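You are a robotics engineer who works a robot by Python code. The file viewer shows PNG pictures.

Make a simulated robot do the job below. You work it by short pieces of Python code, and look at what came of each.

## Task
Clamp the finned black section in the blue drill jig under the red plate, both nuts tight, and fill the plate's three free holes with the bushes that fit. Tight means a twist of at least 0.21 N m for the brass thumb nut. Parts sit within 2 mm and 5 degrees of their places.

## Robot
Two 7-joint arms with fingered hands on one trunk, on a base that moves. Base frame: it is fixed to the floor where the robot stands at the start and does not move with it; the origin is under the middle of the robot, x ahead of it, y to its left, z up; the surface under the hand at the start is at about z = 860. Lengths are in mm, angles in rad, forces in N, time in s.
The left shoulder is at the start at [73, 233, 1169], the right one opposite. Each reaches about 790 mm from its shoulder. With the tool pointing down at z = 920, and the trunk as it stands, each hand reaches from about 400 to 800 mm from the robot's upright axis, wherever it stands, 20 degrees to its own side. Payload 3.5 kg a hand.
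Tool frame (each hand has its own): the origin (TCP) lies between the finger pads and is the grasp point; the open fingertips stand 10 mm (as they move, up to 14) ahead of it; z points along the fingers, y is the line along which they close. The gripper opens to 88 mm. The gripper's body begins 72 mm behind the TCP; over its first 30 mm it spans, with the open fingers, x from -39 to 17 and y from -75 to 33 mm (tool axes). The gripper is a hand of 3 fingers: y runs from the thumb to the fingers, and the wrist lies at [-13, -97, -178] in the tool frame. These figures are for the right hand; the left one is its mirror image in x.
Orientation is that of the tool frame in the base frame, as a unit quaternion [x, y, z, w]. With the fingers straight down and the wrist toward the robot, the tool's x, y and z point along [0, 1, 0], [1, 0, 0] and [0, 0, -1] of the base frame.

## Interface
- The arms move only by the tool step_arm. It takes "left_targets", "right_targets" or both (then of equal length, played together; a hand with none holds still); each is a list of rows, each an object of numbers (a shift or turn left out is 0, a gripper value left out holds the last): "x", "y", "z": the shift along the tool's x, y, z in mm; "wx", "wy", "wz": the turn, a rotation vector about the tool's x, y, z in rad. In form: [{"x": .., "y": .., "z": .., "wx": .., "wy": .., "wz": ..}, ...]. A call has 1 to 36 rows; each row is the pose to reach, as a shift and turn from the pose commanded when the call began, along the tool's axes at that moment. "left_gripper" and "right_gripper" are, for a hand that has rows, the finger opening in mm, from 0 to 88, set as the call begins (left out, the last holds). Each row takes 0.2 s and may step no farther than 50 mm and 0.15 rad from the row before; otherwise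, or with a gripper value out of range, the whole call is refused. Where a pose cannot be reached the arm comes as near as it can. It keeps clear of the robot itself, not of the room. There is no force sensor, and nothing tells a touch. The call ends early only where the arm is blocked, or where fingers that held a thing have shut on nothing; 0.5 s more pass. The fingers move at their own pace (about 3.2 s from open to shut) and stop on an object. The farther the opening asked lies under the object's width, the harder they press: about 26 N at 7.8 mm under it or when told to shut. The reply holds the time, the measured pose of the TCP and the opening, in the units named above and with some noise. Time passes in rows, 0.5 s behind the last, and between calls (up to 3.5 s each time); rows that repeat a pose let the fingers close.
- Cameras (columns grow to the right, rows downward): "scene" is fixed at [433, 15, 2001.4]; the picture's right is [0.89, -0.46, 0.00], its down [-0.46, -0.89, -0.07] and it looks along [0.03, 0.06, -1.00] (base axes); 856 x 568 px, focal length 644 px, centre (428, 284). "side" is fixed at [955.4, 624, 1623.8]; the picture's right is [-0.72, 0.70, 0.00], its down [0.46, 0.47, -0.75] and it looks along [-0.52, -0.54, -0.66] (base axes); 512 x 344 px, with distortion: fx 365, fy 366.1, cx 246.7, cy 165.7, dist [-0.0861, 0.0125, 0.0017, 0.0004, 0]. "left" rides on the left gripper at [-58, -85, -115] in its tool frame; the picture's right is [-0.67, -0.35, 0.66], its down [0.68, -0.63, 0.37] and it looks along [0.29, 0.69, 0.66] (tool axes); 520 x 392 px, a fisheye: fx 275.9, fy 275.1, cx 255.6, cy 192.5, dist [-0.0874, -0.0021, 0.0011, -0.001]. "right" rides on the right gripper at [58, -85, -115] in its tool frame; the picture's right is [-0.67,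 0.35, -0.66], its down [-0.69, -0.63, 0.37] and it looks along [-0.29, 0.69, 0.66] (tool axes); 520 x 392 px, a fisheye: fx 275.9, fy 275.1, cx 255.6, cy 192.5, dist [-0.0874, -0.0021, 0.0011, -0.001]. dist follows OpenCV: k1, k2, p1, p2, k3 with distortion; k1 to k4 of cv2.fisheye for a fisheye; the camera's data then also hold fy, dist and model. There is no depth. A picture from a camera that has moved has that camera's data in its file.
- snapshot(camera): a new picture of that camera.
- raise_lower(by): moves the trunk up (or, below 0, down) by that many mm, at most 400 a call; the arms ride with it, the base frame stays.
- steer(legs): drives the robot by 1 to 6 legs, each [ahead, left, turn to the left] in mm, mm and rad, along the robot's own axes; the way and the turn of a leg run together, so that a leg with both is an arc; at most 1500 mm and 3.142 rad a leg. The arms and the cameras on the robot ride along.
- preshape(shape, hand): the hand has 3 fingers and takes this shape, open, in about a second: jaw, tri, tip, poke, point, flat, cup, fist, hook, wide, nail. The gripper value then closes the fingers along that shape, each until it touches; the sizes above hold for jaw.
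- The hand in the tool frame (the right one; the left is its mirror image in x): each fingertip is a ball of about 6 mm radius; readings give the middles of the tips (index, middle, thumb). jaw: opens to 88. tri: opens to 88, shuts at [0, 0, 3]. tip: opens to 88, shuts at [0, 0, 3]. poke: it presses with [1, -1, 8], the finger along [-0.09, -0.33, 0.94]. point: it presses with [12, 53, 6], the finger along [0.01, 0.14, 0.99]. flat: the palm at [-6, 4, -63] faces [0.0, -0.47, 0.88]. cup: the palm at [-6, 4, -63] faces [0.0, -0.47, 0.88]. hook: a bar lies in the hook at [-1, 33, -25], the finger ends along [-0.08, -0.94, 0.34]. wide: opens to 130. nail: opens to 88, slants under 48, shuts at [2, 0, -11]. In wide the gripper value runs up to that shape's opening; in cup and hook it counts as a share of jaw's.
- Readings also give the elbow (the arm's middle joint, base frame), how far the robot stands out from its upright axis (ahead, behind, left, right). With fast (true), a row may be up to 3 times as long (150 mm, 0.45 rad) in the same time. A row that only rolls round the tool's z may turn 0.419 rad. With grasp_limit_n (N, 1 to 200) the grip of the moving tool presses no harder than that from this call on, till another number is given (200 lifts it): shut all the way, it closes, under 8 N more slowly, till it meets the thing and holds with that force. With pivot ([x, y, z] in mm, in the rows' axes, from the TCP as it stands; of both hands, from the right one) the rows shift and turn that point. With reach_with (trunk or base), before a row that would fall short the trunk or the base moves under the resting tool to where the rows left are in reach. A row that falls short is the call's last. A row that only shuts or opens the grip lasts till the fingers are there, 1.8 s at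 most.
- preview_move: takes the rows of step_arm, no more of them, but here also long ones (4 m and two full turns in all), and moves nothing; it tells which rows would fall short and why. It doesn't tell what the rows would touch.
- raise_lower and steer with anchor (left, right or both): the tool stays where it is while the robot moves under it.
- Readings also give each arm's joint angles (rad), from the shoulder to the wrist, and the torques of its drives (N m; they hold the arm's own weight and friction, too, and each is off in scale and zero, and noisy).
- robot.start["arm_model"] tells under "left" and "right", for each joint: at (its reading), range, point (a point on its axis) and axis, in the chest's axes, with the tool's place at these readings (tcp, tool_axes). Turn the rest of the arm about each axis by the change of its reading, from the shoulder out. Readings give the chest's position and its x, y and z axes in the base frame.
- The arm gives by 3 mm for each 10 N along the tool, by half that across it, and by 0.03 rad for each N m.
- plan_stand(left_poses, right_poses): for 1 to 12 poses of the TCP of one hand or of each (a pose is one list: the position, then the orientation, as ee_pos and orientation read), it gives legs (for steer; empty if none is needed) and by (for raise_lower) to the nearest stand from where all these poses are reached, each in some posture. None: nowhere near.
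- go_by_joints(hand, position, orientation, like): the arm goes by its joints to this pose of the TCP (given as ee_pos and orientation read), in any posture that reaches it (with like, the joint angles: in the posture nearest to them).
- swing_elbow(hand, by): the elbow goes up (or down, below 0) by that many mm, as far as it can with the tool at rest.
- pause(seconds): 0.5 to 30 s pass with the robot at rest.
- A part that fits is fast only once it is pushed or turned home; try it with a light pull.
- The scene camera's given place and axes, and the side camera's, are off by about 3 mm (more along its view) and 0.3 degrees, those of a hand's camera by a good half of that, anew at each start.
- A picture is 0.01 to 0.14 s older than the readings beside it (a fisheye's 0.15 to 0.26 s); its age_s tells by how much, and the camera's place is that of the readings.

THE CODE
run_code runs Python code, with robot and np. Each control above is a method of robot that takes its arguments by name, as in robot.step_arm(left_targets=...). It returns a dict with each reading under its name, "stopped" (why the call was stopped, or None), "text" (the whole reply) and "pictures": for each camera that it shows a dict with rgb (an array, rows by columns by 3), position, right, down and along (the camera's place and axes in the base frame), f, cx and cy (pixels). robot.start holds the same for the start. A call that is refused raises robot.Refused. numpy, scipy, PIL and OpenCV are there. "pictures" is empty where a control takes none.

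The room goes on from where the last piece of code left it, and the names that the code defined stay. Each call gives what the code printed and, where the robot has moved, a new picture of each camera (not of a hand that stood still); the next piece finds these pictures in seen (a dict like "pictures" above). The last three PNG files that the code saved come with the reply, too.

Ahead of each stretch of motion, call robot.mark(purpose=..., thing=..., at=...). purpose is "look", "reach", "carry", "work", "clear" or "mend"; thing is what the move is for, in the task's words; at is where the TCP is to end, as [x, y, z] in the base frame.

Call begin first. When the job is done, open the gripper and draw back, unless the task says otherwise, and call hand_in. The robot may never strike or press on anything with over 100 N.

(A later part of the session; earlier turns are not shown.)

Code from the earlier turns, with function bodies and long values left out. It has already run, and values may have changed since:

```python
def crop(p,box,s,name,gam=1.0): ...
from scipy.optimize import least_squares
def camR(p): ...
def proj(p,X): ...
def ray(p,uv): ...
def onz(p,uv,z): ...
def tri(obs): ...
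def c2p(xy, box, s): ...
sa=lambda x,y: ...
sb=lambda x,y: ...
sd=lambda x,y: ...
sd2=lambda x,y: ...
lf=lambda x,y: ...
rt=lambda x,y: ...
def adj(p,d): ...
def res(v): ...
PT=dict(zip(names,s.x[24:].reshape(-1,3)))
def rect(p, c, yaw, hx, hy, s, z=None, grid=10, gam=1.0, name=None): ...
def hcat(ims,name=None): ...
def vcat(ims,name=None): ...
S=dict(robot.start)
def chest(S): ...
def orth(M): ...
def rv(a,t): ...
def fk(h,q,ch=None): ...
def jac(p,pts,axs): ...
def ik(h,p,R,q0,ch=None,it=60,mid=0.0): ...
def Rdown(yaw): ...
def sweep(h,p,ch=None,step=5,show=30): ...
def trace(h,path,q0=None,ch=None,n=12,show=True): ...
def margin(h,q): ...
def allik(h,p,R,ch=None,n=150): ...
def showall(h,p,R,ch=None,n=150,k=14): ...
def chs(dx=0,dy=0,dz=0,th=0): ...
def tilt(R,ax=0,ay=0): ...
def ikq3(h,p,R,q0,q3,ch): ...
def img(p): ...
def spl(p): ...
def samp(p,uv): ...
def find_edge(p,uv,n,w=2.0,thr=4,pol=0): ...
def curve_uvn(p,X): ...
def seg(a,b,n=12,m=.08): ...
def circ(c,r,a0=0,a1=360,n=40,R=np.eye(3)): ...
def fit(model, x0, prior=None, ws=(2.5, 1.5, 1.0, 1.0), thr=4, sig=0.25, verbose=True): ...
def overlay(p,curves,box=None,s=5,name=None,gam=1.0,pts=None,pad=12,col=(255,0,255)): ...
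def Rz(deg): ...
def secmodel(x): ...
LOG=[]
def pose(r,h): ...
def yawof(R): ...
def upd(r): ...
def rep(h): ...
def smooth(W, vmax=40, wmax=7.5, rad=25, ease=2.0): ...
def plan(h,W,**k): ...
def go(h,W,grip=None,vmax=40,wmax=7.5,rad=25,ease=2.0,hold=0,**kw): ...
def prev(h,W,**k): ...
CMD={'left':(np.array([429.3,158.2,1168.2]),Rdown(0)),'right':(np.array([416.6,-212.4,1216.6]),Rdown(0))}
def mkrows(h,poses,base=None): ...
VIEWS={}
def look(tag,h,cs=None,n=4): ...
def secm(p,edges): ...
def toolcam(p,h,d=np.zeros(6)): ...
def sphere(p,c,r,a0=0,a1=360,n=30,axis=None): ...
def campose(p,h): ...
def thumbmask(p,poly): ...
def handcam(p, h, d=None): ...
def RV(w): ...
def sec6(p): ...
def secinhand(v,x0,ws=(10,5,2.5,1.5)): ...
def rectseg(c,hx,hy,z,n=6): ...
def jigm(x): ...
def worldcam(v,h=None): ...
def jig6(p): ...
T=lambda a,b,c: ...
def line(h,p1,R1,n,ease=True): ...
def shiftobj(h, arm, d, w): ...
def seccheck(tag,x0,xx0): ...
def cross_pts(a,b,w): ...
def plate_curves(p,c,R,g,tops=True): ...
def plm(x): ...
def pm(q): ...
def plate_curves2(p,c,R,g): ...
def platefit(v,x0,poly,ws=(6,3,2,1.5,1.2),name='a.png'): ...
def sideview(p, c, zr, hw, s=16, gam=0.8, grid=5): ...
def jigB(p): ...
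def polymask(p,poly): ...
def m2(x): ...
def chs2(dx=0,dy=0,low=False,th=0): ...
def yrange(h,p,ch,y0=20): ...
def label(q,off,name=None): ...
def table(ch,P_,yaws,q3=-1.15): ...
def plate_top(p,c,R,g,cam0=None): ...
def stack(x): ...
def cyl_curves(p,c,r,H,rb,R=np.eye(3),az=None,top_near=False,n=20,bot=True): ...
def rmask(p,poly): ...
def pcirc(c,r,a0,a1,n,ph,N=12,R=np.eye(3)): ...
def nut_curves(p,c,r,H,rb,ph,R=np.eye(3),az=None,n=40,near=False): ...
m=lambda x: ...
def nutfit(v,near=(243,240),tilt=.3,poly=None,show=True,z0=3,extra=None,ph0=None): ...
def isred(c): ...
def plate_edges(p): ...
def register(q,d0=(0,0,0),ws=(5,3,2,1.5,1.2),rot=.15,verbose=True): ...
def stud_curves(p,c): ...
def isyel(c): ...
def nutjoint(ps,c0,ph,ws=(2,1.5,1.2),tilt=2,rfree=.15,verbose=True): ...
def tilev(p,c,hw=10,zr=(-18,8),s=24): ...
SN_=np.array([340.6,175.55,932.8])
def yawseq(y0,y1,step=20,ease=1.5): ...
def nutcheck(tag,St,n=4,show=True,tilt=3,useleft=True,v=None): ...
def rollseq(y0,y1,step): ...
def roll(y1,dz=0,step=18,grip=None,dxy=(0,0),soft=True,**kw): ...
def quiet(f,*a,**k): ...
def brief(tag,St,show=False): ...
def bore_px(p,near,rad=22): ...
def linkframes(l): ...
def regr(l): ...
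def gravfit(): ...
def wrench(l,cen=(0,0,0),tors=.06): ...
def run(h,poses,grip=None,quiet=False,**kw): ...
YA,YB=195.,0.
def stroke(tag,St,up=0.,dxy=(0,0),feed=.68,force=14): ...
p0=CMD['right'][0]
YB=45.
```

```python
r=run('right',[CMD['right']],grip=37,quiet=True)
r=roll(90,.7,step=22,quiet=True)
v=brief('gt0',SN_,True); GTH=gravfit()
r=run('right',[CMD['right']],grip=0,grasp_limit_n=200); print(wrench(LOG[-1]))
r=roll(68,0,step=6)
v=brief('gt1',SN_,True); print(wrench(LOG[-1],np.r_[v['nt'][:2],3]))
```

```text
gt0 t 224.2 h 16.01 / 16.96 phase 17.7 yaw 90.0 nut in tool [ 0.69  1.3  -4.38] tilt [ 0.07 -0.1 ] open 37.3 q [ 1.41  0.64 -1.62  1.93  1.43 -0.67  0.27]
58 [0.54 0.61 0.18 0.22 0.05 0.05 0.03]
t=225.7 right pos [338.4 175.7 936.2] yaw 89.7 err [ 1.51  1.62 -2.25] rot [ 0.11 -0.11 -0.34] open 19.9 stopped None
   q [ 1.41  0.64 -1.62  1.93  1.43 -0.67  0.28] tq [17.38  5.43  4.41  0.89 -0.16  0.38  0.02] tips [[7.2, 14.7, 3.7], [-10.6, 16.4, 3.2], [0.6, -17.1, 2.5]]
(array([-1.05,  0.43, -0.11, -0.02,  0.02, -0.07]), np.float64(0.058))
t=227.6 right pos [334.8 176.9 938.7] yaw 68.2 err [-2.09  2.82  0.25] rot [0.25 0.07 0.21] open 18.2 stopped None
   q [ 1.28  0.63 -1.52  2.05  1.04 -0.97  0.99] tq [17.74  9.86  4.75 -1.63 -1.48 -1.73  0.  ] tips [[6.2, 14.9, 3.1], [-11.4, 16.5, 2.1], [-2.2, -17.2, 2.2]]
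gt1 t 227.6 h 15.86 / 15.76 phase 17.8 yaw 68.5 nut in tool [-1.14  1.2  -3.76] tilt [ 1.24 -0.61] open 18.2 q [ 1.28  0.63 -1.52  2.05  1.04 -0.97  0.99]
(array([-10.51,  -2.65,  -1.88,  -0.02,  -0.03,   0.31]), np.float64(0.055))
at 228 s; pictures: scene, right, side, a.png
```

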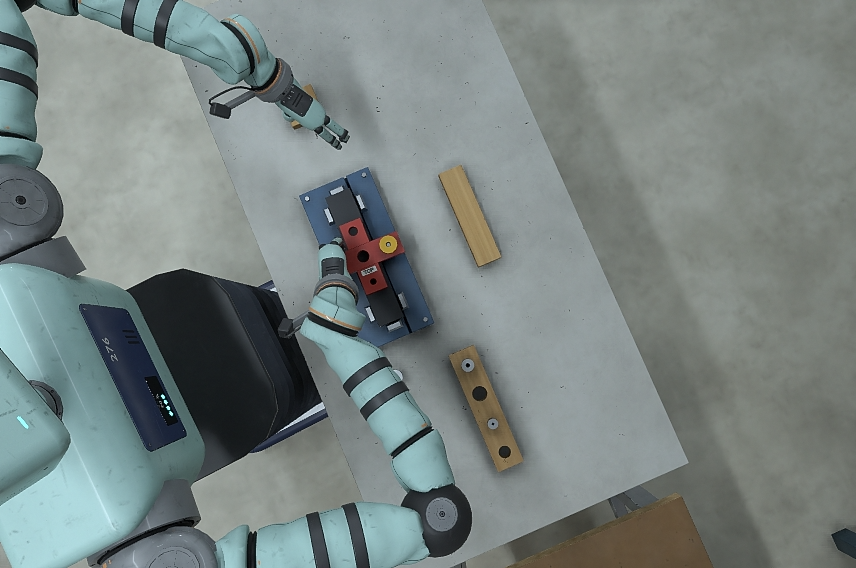

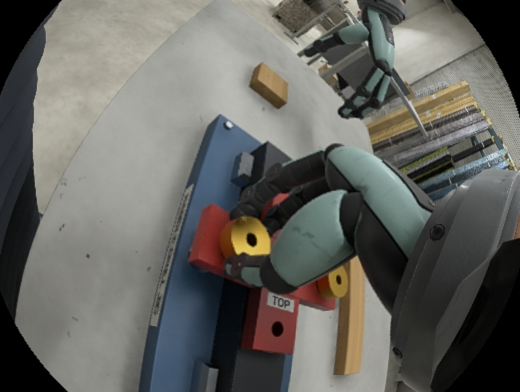

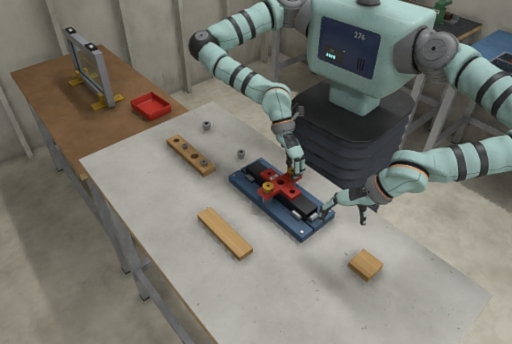

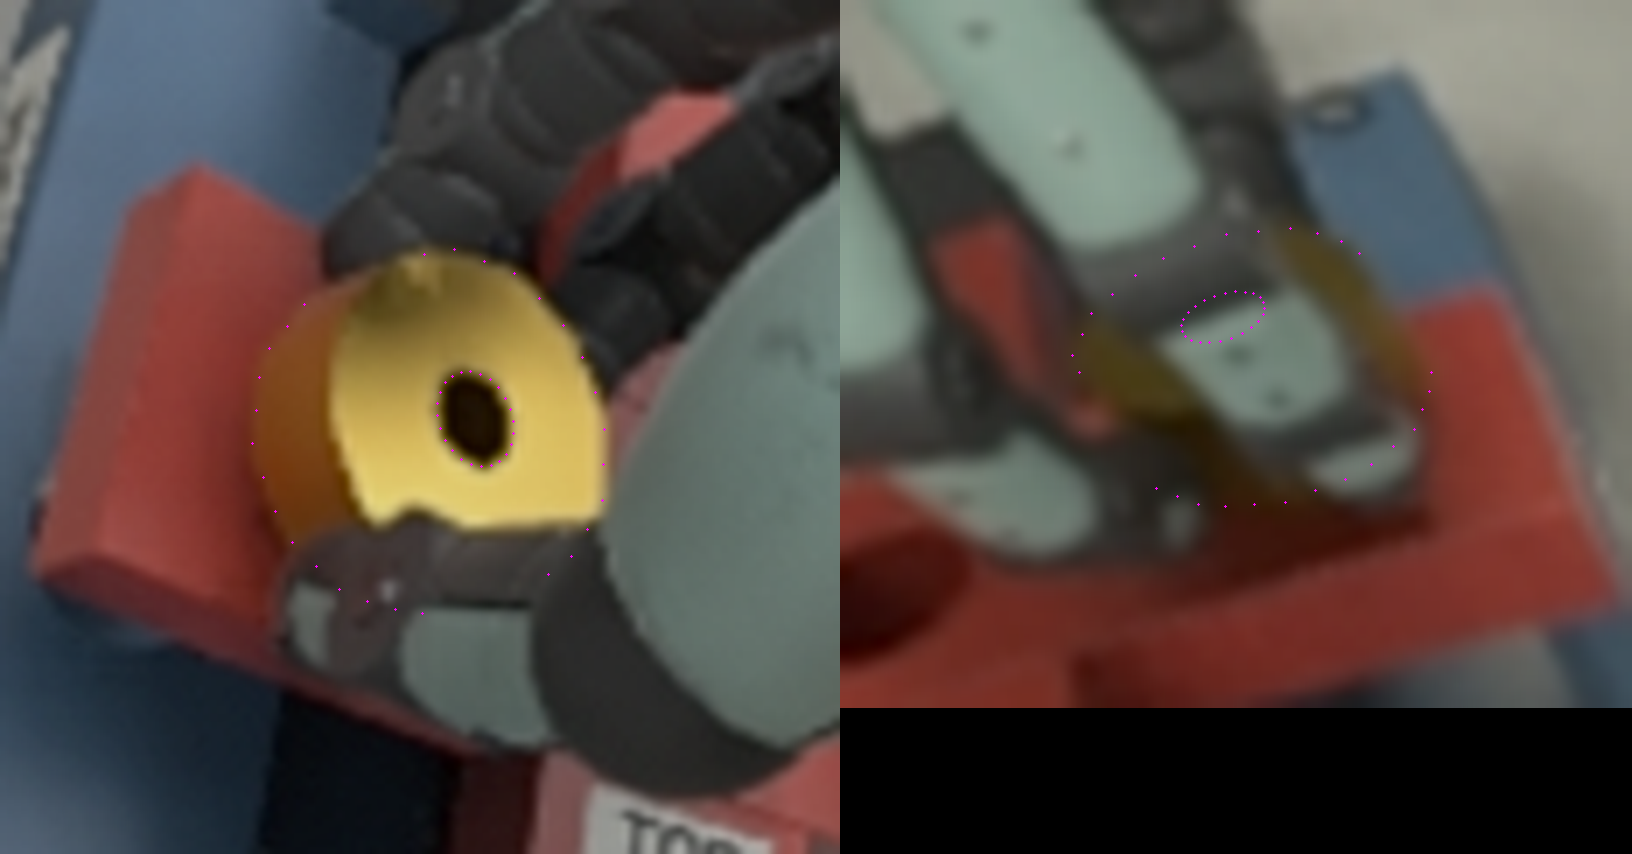

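```python
TIGHT={127.4:(6.6,-.8,3),134.0:(-.6,1.9,3),135.8:(-7,-3,3),220.9:(1.3,.5,3),227.6:(-1.1,1.2,3)}
free=[l for l in LOG if l['right_opening']>30]
load=[l for l in LOG if l['right_opening']<30 and l['time']>55 and l['time'] not in TIGHT and not 217<l['time']<221]
def JT(l,cen=(0,0,3)):
    p,R,pts,axs=fk('right',l['right_joint angles'],chest(l)); J=jac(p+R@np.array(cen,float),pts,axs); J[:3]/=1000
    return np.hstack([J[:3].T@R,J[3:].T@R])
D_=[(regr(l),np.array(l['right_joint torques']),None) for l in free]+[(regr(l),np.array(l['right_joint torques']),JT(l)) for l in load]
SG2=np.array([.5,.55,.2,.22,.055,.055,.03])
def solve_w(Y,t,J,th,s,pri):
    sg=np.hypot(SG2,.02*np.abs(t)); Aw=np.vstack([J*s[:,None]/sg[:,None],np.diag(pri)]); b=np.r_[(t-s*(Y@th))/sg,np.zeros(6)]
    w=np.linalg.lstsq(Aw,b,rcond=None)[0]; return w,Aw@w-b,np.sqrt(np.linalg.inv(Aw.T@Aw)[5,5])
def rs(z):
    th,s=z[:35],1+z[35:]; r=[th*.5,z[35:]/.08]
    for Y,t,J in D_:
        r.append((t-s*(Y@th))/np.hypot(SG2,.02*np.abs(t)) if J is None else solve_w(Y,t,J,th,s,[0,0,0,1/.04,1/.04,1/.03])[1])
    return np.concatenate(r)
so=least_squares(rs,np.r_[GTH,np.zeros(7)]); TH,SC=so.x[:35],1+so.x[35:]; print(SC,np.sqrt(np.diag(np.linalg.inv(so.jac.T@so.jac)))[35:],so.fun.std())
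def twist(l,cen=(0,0,3)):
    w,r_,sd_=solve_w(regr(l),np.array(l['right_joint torques']),JT(l,cen),TH,SC,[0,0,0,1/.04,1/.04,0]); return w,round(sd_,3),round(float(np.linalg.norm(r_)),1)
for l in LOG:
    if l['right_opening']<30 and l['time']>65:
        w=twist(l,TIGHT.get(l['time'],(0,0,3)))
        if abs(w[0][0])>2.5 or abs(w[0][5])>.07: print(l['time'],round(yawof(pose(l,'right')[1]),1),*w,[t[0] for t in l['right_fingertips']])
```

```text
[1.1  1.2  0.81 0.82 1.07 1.1  0.89] [0.05 0.05 0.04 0.04 0.05 0.05 0.05] 0.6905700436696394
68.3 -5.1 [-2.86 -0.5   2.34 -0.   -0.01  0.06] 0.053 1.3 [5.9, -9.1, 1.7]
76.6 -4.8 [-3.3  -0.8  -0.33  0.01  0.01 -0.04] 0.052 1.5 [4.4, -8.8, 1.5]
85.1 -15.1 [-3.22  1.58 -1.31  0.01  0.01 -0.04] 0.054 2.3 [5.0, -9.2, 0.7]
93.8 -14.7 [-9.98 -1.86  1.03 -0.01  0.    0.1 ] 0.052 1.1 [5.0, -9.8, 1.7]
102.1 -15.0 [-5.32  0.58 -0.62  0.01 -0.    0.  ] 0.05 1.2 [5.3, -10.3, 0.6]
110.6 -15.0 [-9.55 -2.57 -2.52 -0.   -0.    0.06] 0.052 0.9 [6.2, -8.6, 2.5]
118.7 -14.9 [-4.13  0.78 -0.23 -0.01 -0.    0.02] 0.052 1.5 [4.8, -8.6, 2.7]
127.4 -14.8 [11.54 -2.81 -0.28 -0.01 -0.01  0.3 ] 0.054 2.9 [4.3, -8.9, -6.6]
134.0 45.8 [-4.77 -1.03 -2.61  0.    0.02  0.42] 0.048 1.9 [6.1, -10.0, -5.8]
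135.8 28.2 [ -7.98 -13.83  -2.75   0.01   0.01   0.11] 0.048 1.6 [5.9, -9.5, 11.9]
145.9 -4.9 [ 0.31 -0.17  0.06 -0.    0.01 -0.08] 0.049 1.1 [5.0, -9.8, -0.1]
168.5 0.0 [ 4.44  1.28  2.68 -0.01 -0.01  0.05] 0.057 2.7 [6.2, -8.0, -1.3]
176.9 -0.1 [ 5.52  1.77  3.24  0.   -0.    0.01] 0.055 1.4 [5.4, -8.8, -0.7]
185.1 -0.3 [ 7.9   3.8   0.75  0.01 -0.   -0.18] 0.055 0.8 [5.9, -9.3, -2.1]
193.4 -0.2 [ 3.49  2.96 -1.12 -0.01 -0.01  0.12] 0.055 2.4 [4.3, -9.7, -1.0]
218.2 44.8 [-0.31 -0.89  0.98  0.02  0.    0.1 ] 0.048 3.5 [6.2, -9.3, -2.1]
219.6 22.3 [ 0.8  -2.01 -0.88 -0.01  0.01  0.2 ] 0.05 2.3 [7.0, -10.3, -2.1]
220.9 0.5 [ 1.81  1.64  2.25 -0.01 -0.    0.24] 0.054 1.6 [6.0, -10.2, -3.1]
227.6 68.2 [-10.27  -1.08  -0.97   0.     0.     0.27] 0.049 0.8 [6.2, -11.4, -2.2]
at 228 s; pictures: none, as the robot has not moved
```

```python
r=roll(56,0,step=5,dxy=(Rdown(60)[:,0]*1.2)[:2])
v=brief('gt2',SN_,True); print(twist(LOG[-1],np.r_[v['nt'][:2],3]))
```

```text
t=228.9 right pos [334.2 178.  937.8] yaw 56.5 err [-1.65  3.32 -0.65] rot [0.4  0.12 0.54] open 17.6 stopped None
   q [ 1.23  0.59 -1.49  2.09  0.97 -1.18  1.3 ] tq [16.72  7.74  5.06 -0.55 -1.6  -1.44  0.12] tips [[5.4, 14.2, 3.2], [-11.4, 16.5, 2.1], [-2.2, -17.2, 2.2]]
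gt2 t 228.9 h 16.01 / 15.89 phase 9.5 yaw 57.4 nut in tool [-3.14  0.77 -3.89] tilt [ 1.62 -0.54] open 17.6 q [ 1.23  0.59 -1.49  2.09  0.97 -1.18  1.3 ]
(array([-7.84,  2.64, -0.92, -0.  , -0.  ,  0.31]), np.float64(0.048), 1.7)
at 229 s; pictures: scene, right, side, a.png
```

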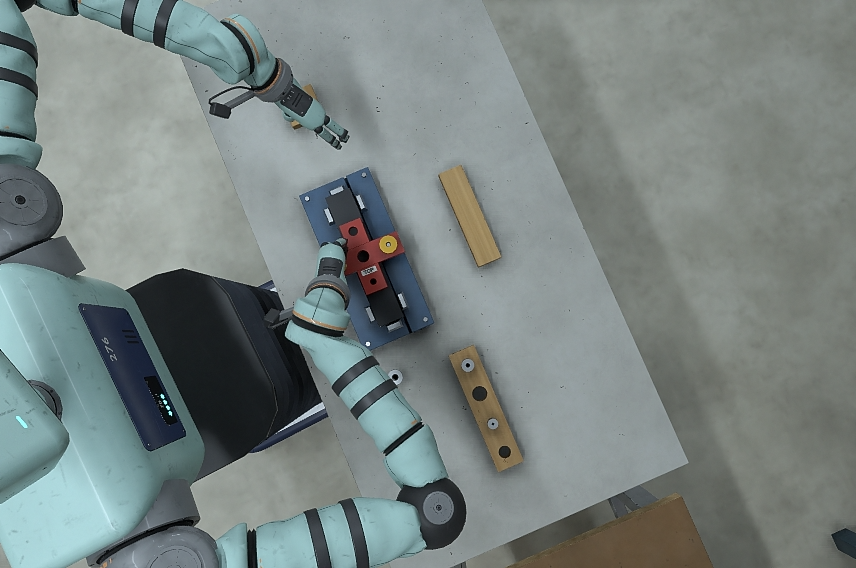

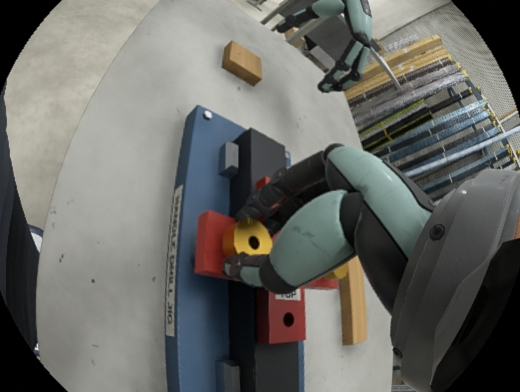

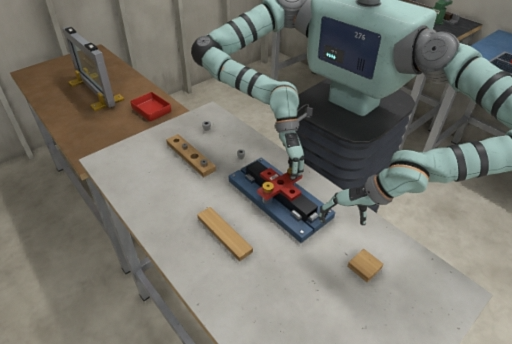

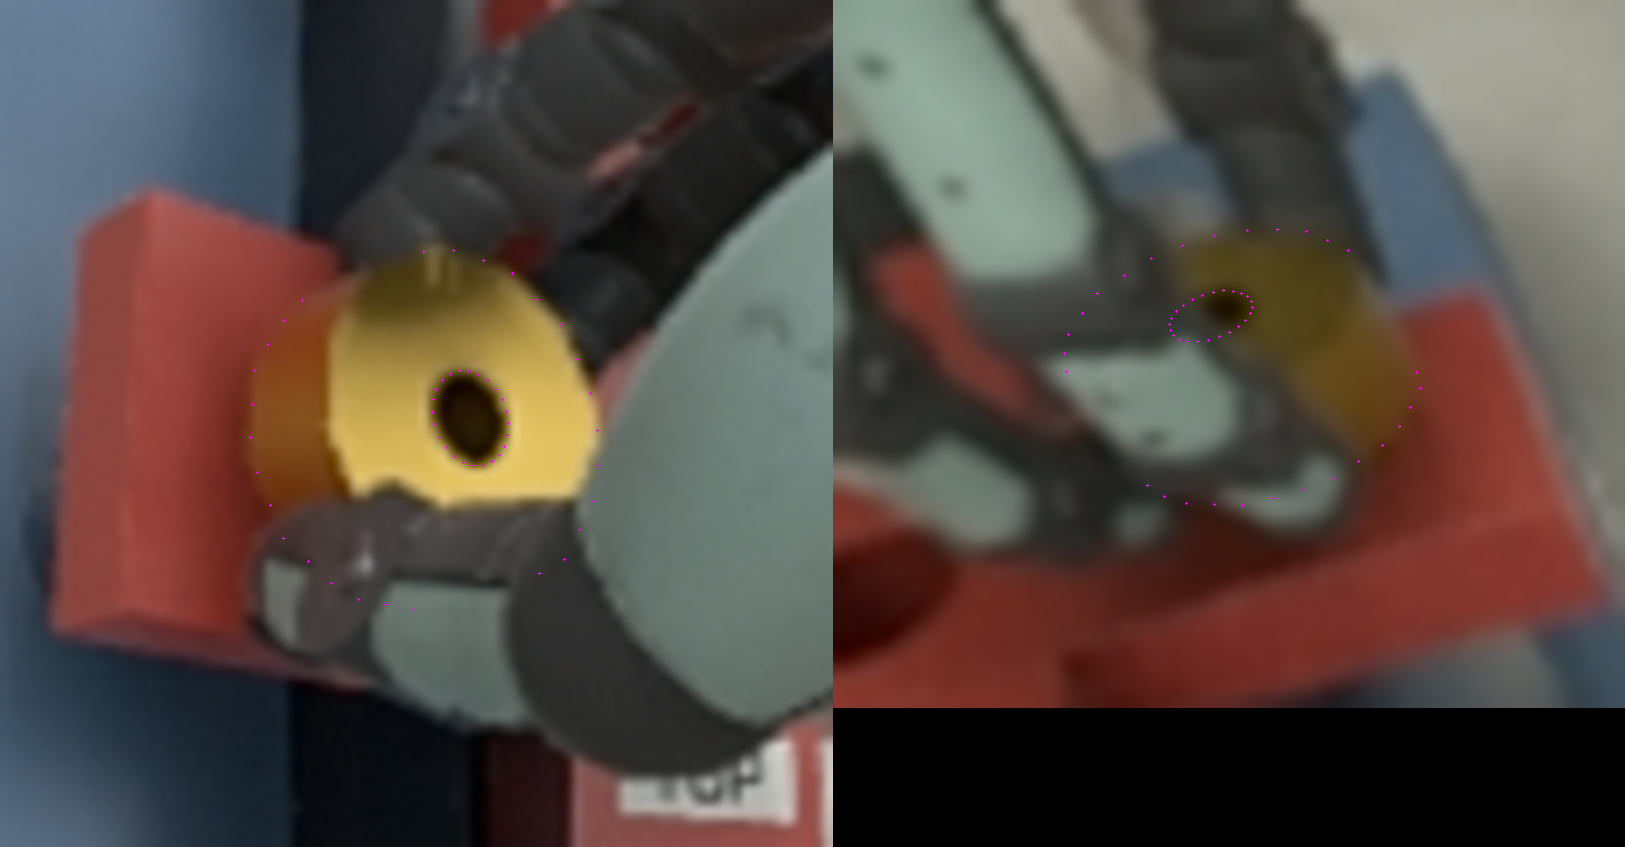

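```python
r=roll(45,0,step=5,dxy=(Rdown(50)[:,0]*-1.2)[:2])
v=brief('gt3',SN_,True); print(twist(LOG[-1],np.r_[v['nt'][:2],3]))
```

```text
t=230.3 right pos [332.7 178.7 938.8] yaw 46.1 err [-4.07  4.79  0.35] rot [0.56 0.14 1.06] open 17.6 stopped None
   q [ 1.21  0.56 -1.48  2.12  0.94 -1.37  1.57] tq [17.51 11.63  5.3  -1.19 -1.91 -2.49  0.17] tips [[5.4, 14.2, 3.2], [-11.2, 17.1, 3.6], [-2.9, -16.8, 1.7]]
gt3 t 230.3 h 15.76 / 15.70 phase 5.1 yaw 46.5 nut in tool [-3.61  1.25 -3.76] tilt [ 1.25 -0.07] open 17.6 q [ 1.21  0.56 -1.48  2.12  0.94 -1.37  1.57]
(array([-11.76,   1.71,  -3.72,  -0.  ,   0.01,   0.51]), np.float64(0.049), 2.4)
at 230 s; pictures: scene, right, side, a.png
```

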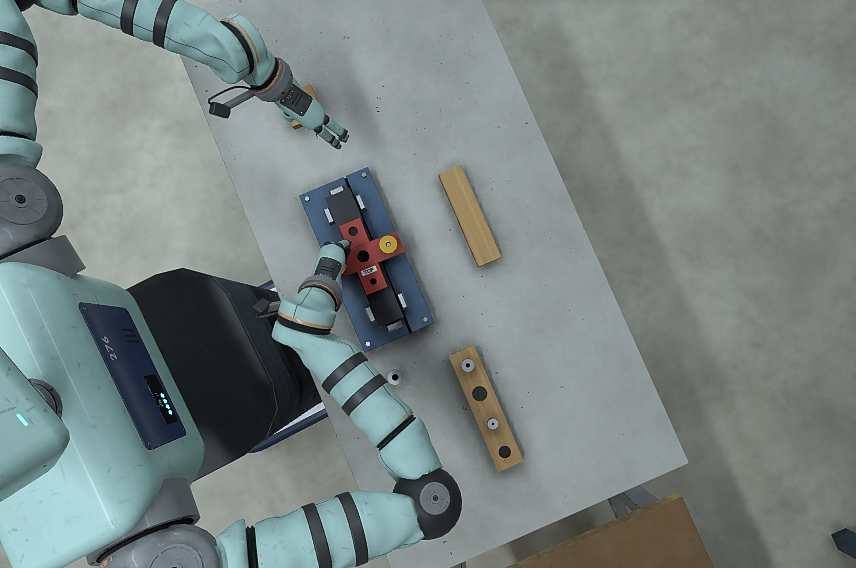

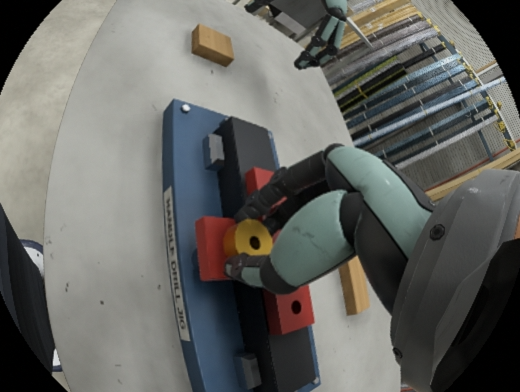

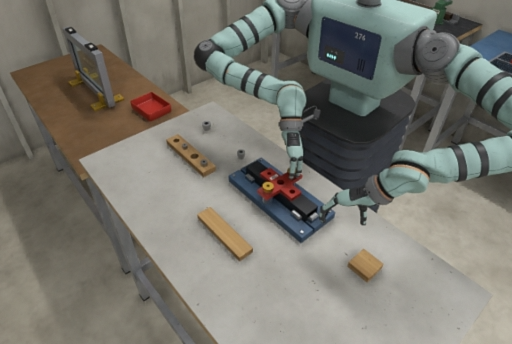

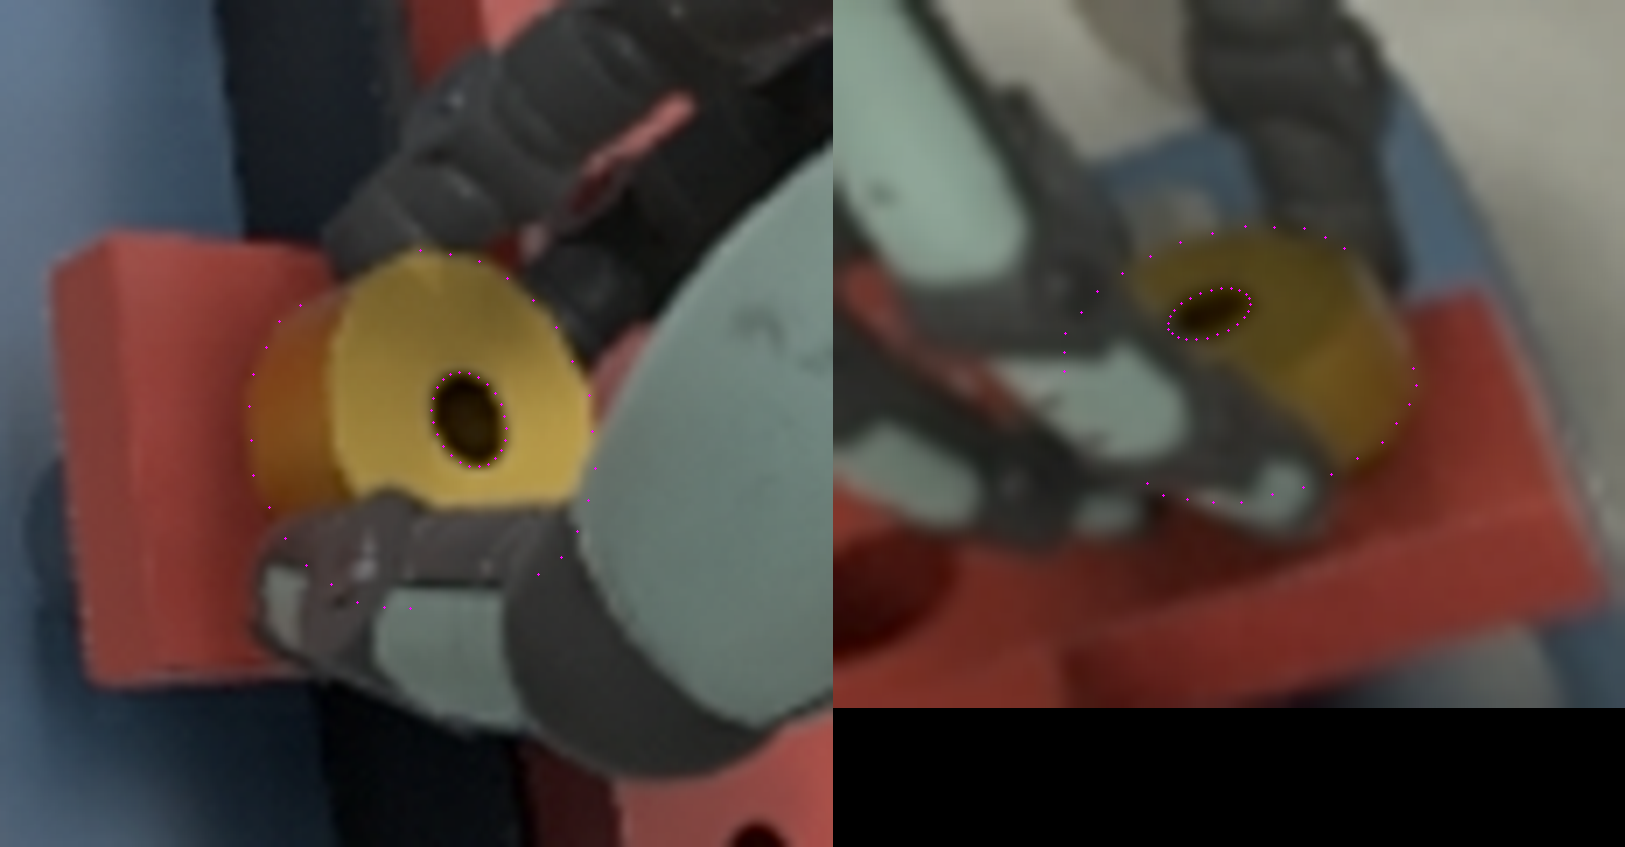

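```python
robot.mark(purpose='clear',thing='second brass thumb nut',at=(CMD['right'][0]+[0,0,45]).tolist())
r=run('right',[CMD['right']],grip=41)
v=brief('gt4',SN_,False); print(twist(LOG[-1]), v['tcp']-v['cmd'][0])
rows=[]
for k in ['bushC','bushA','bushB']:
    ims=[]
    for tag in ['p3','p5']:
        ims.append(sideview(worldcam(VIEWS[tag]),PT[k]+[-3,0,3],(-36,14),20,s=10,grid=5))
    for tag in ['n9','n12'] if k=='bushC' else ['n11','n13']:
        ims.append(sideview(VIEWS[tag]['qr'],PT[k],(-36,14),20,s=10,grid=5))
    rows.append(hcat(ims))
vcat(rows,'a.png')
```

```text
t=231.9 right pos [337.2 175.2 938.6] yaw 45.2 err [0.43 1.29 0.15] rot [ 0.21 -0.09  0.18] open 40.9 stopped None
   q [ 1.22  0.56 -1.48  2.12  0.95 -1.39  1.58] tq [15.24  2.31  3.6   2.3  -0.33 -0.1   0.11] tips [[4.9, 27.4, 4.9], [-10.3, 27.1, 2.5], [-1.7, -27.1, 2.7]]
gt4 t 231.9 h 15.90 / 16.09 phase 5.4 yaw 45.5 nut in tool [ 1.39  0.42 -3.43] tilt [ 1.06 -0.49] open 40.9 q [ 1.22  0.56 -1.48  2.12  0.95 -1.39  1.58]
(array([-0.06, -0.08,  0.18, -0.  , -0.01,  0.03]), np.float64(0.048), 1.5) [ 4.54  0.37 -2.28]
at 232 s; pictures: scene, right, side, a.png
```

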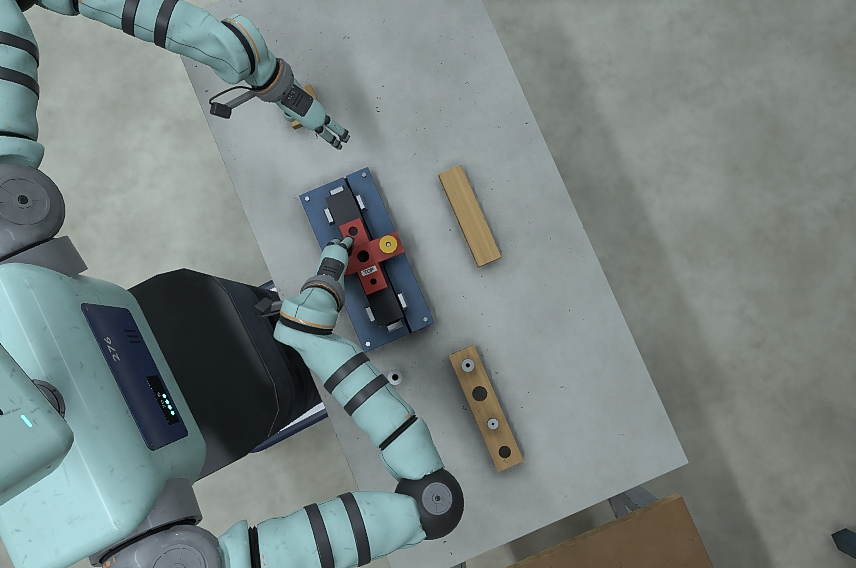

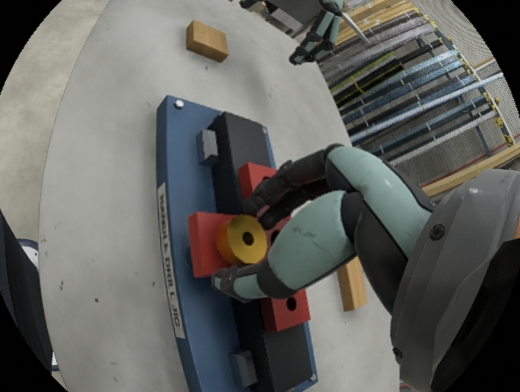

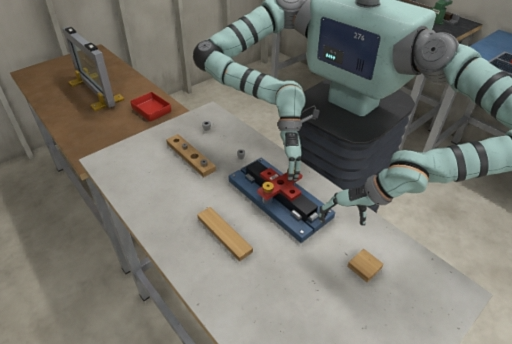

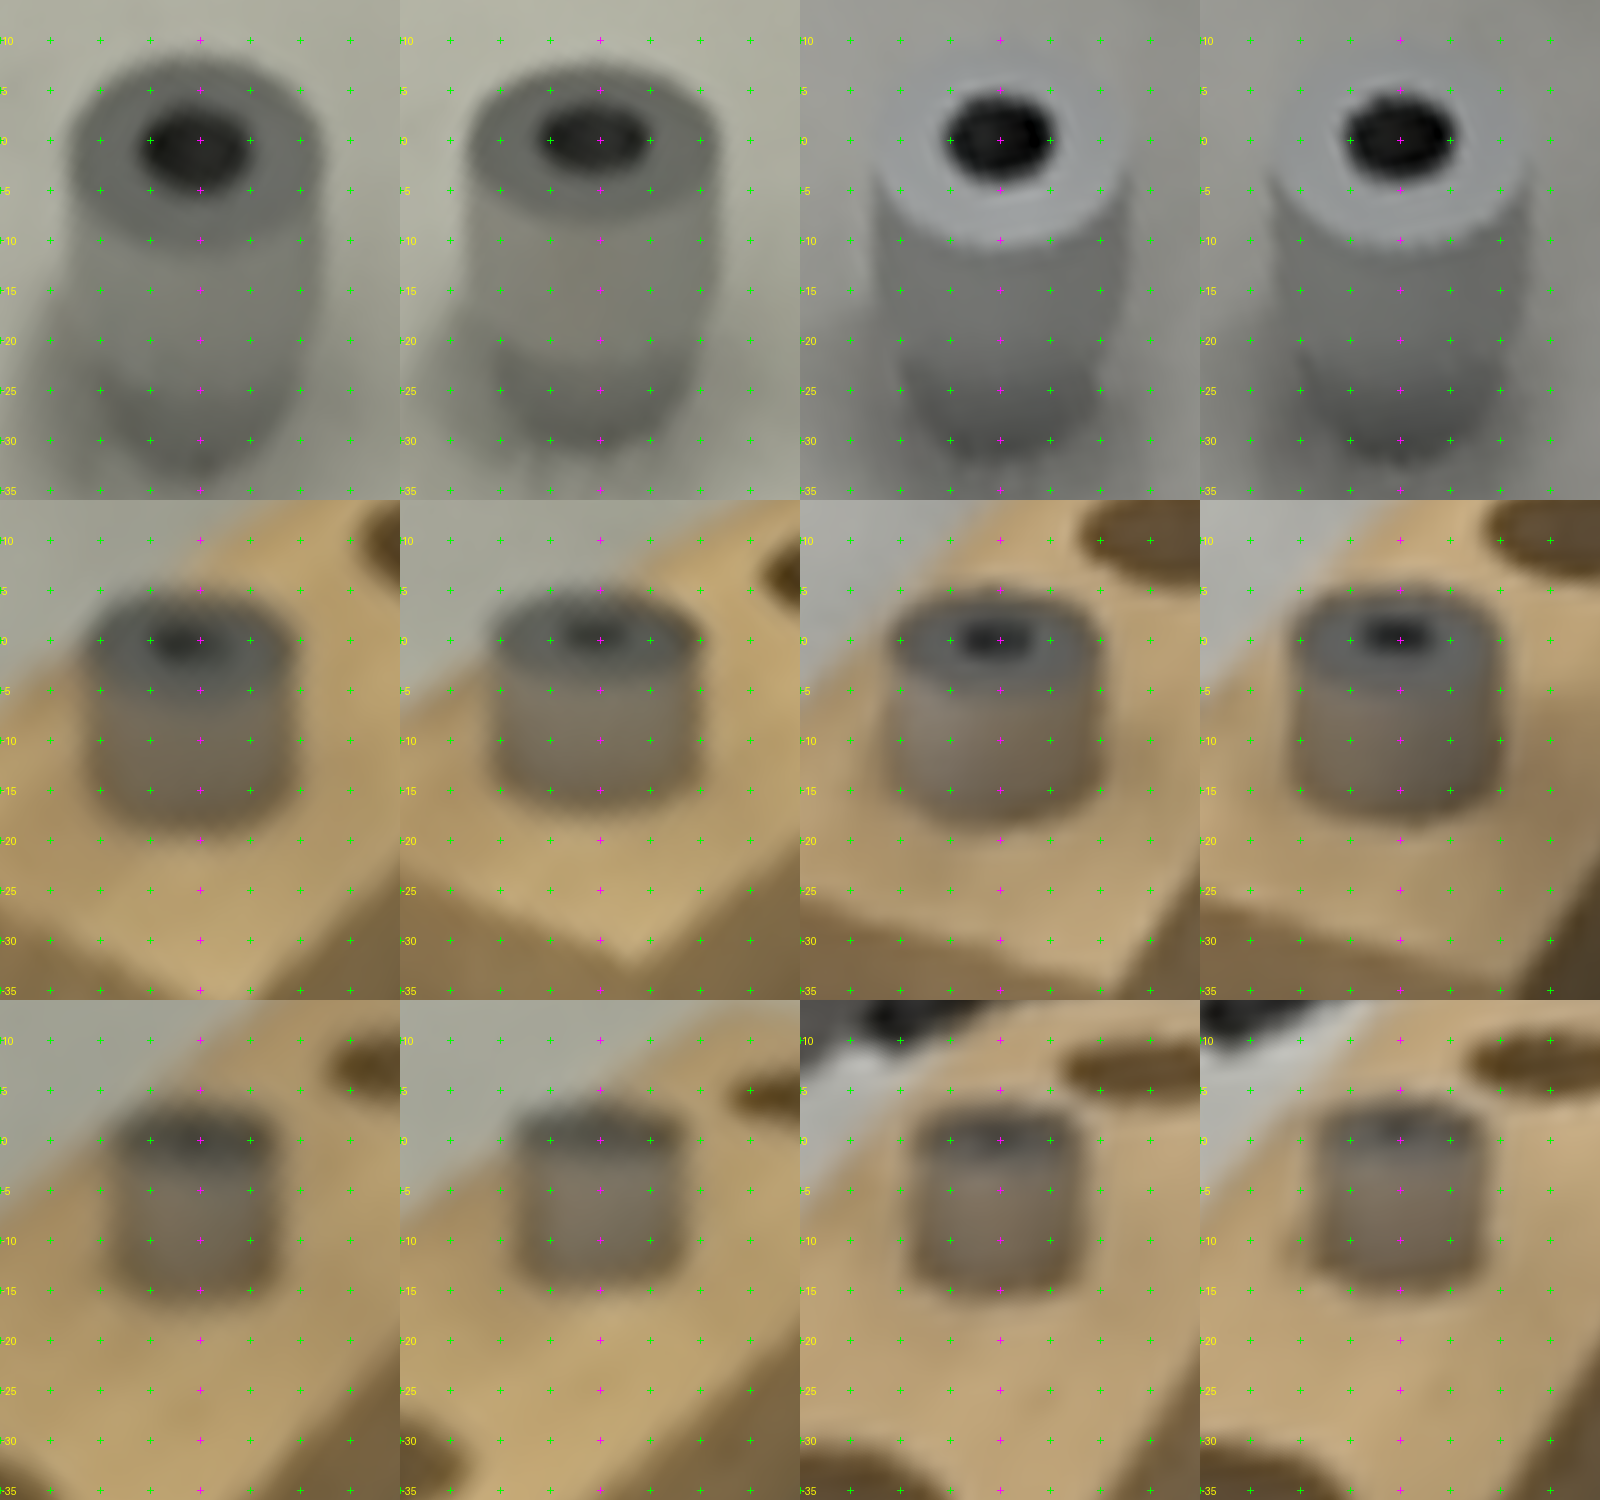

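```python
OFF=np.array([4.0,.3,-2.3]); BY=48.
BC=PT['bushC']+[0,0,.3]
GC=BC-OFF-Rdown(BY)@[-1,.3,-3]
robot.mark(purpose='reach',thing='bush for the middle hole',at=GC.tolist())
p0=CMD['right'][0]
W=[(p0+[0,0,38],45),(GC+[0,45,85],BY),(GC+[0,0,26],BY)]
prev('right',W+[(GC,BY)])
r=go('right',W,vmax=32,ease=2.5,hold=1)
v=look('c1','right'); crop(v['right'],(170,180,300,320),8,'a.png',.9)
```

```text
10 rows: every row is in reach
t=235.0 right pos [333.9 -32.  907.3] yaw 48.1 err [ 0.79  2.42 -0.81] rot [ 0.32 -0.12  0.06] open 41.0 stopped None
   q [ 0.95  1.26 -1.48  2.32  0.73 -0.79  1.05] tq [11.04  6.98  2.93  2.23 -0.14  0.08  0.13] tips [[4.9, 27.4, 4.9], [-9.0, 27.3, 2.7], [0.0, -27.1, 2.7]]
at 235 s; pictures: scene, right, side, a.png
```

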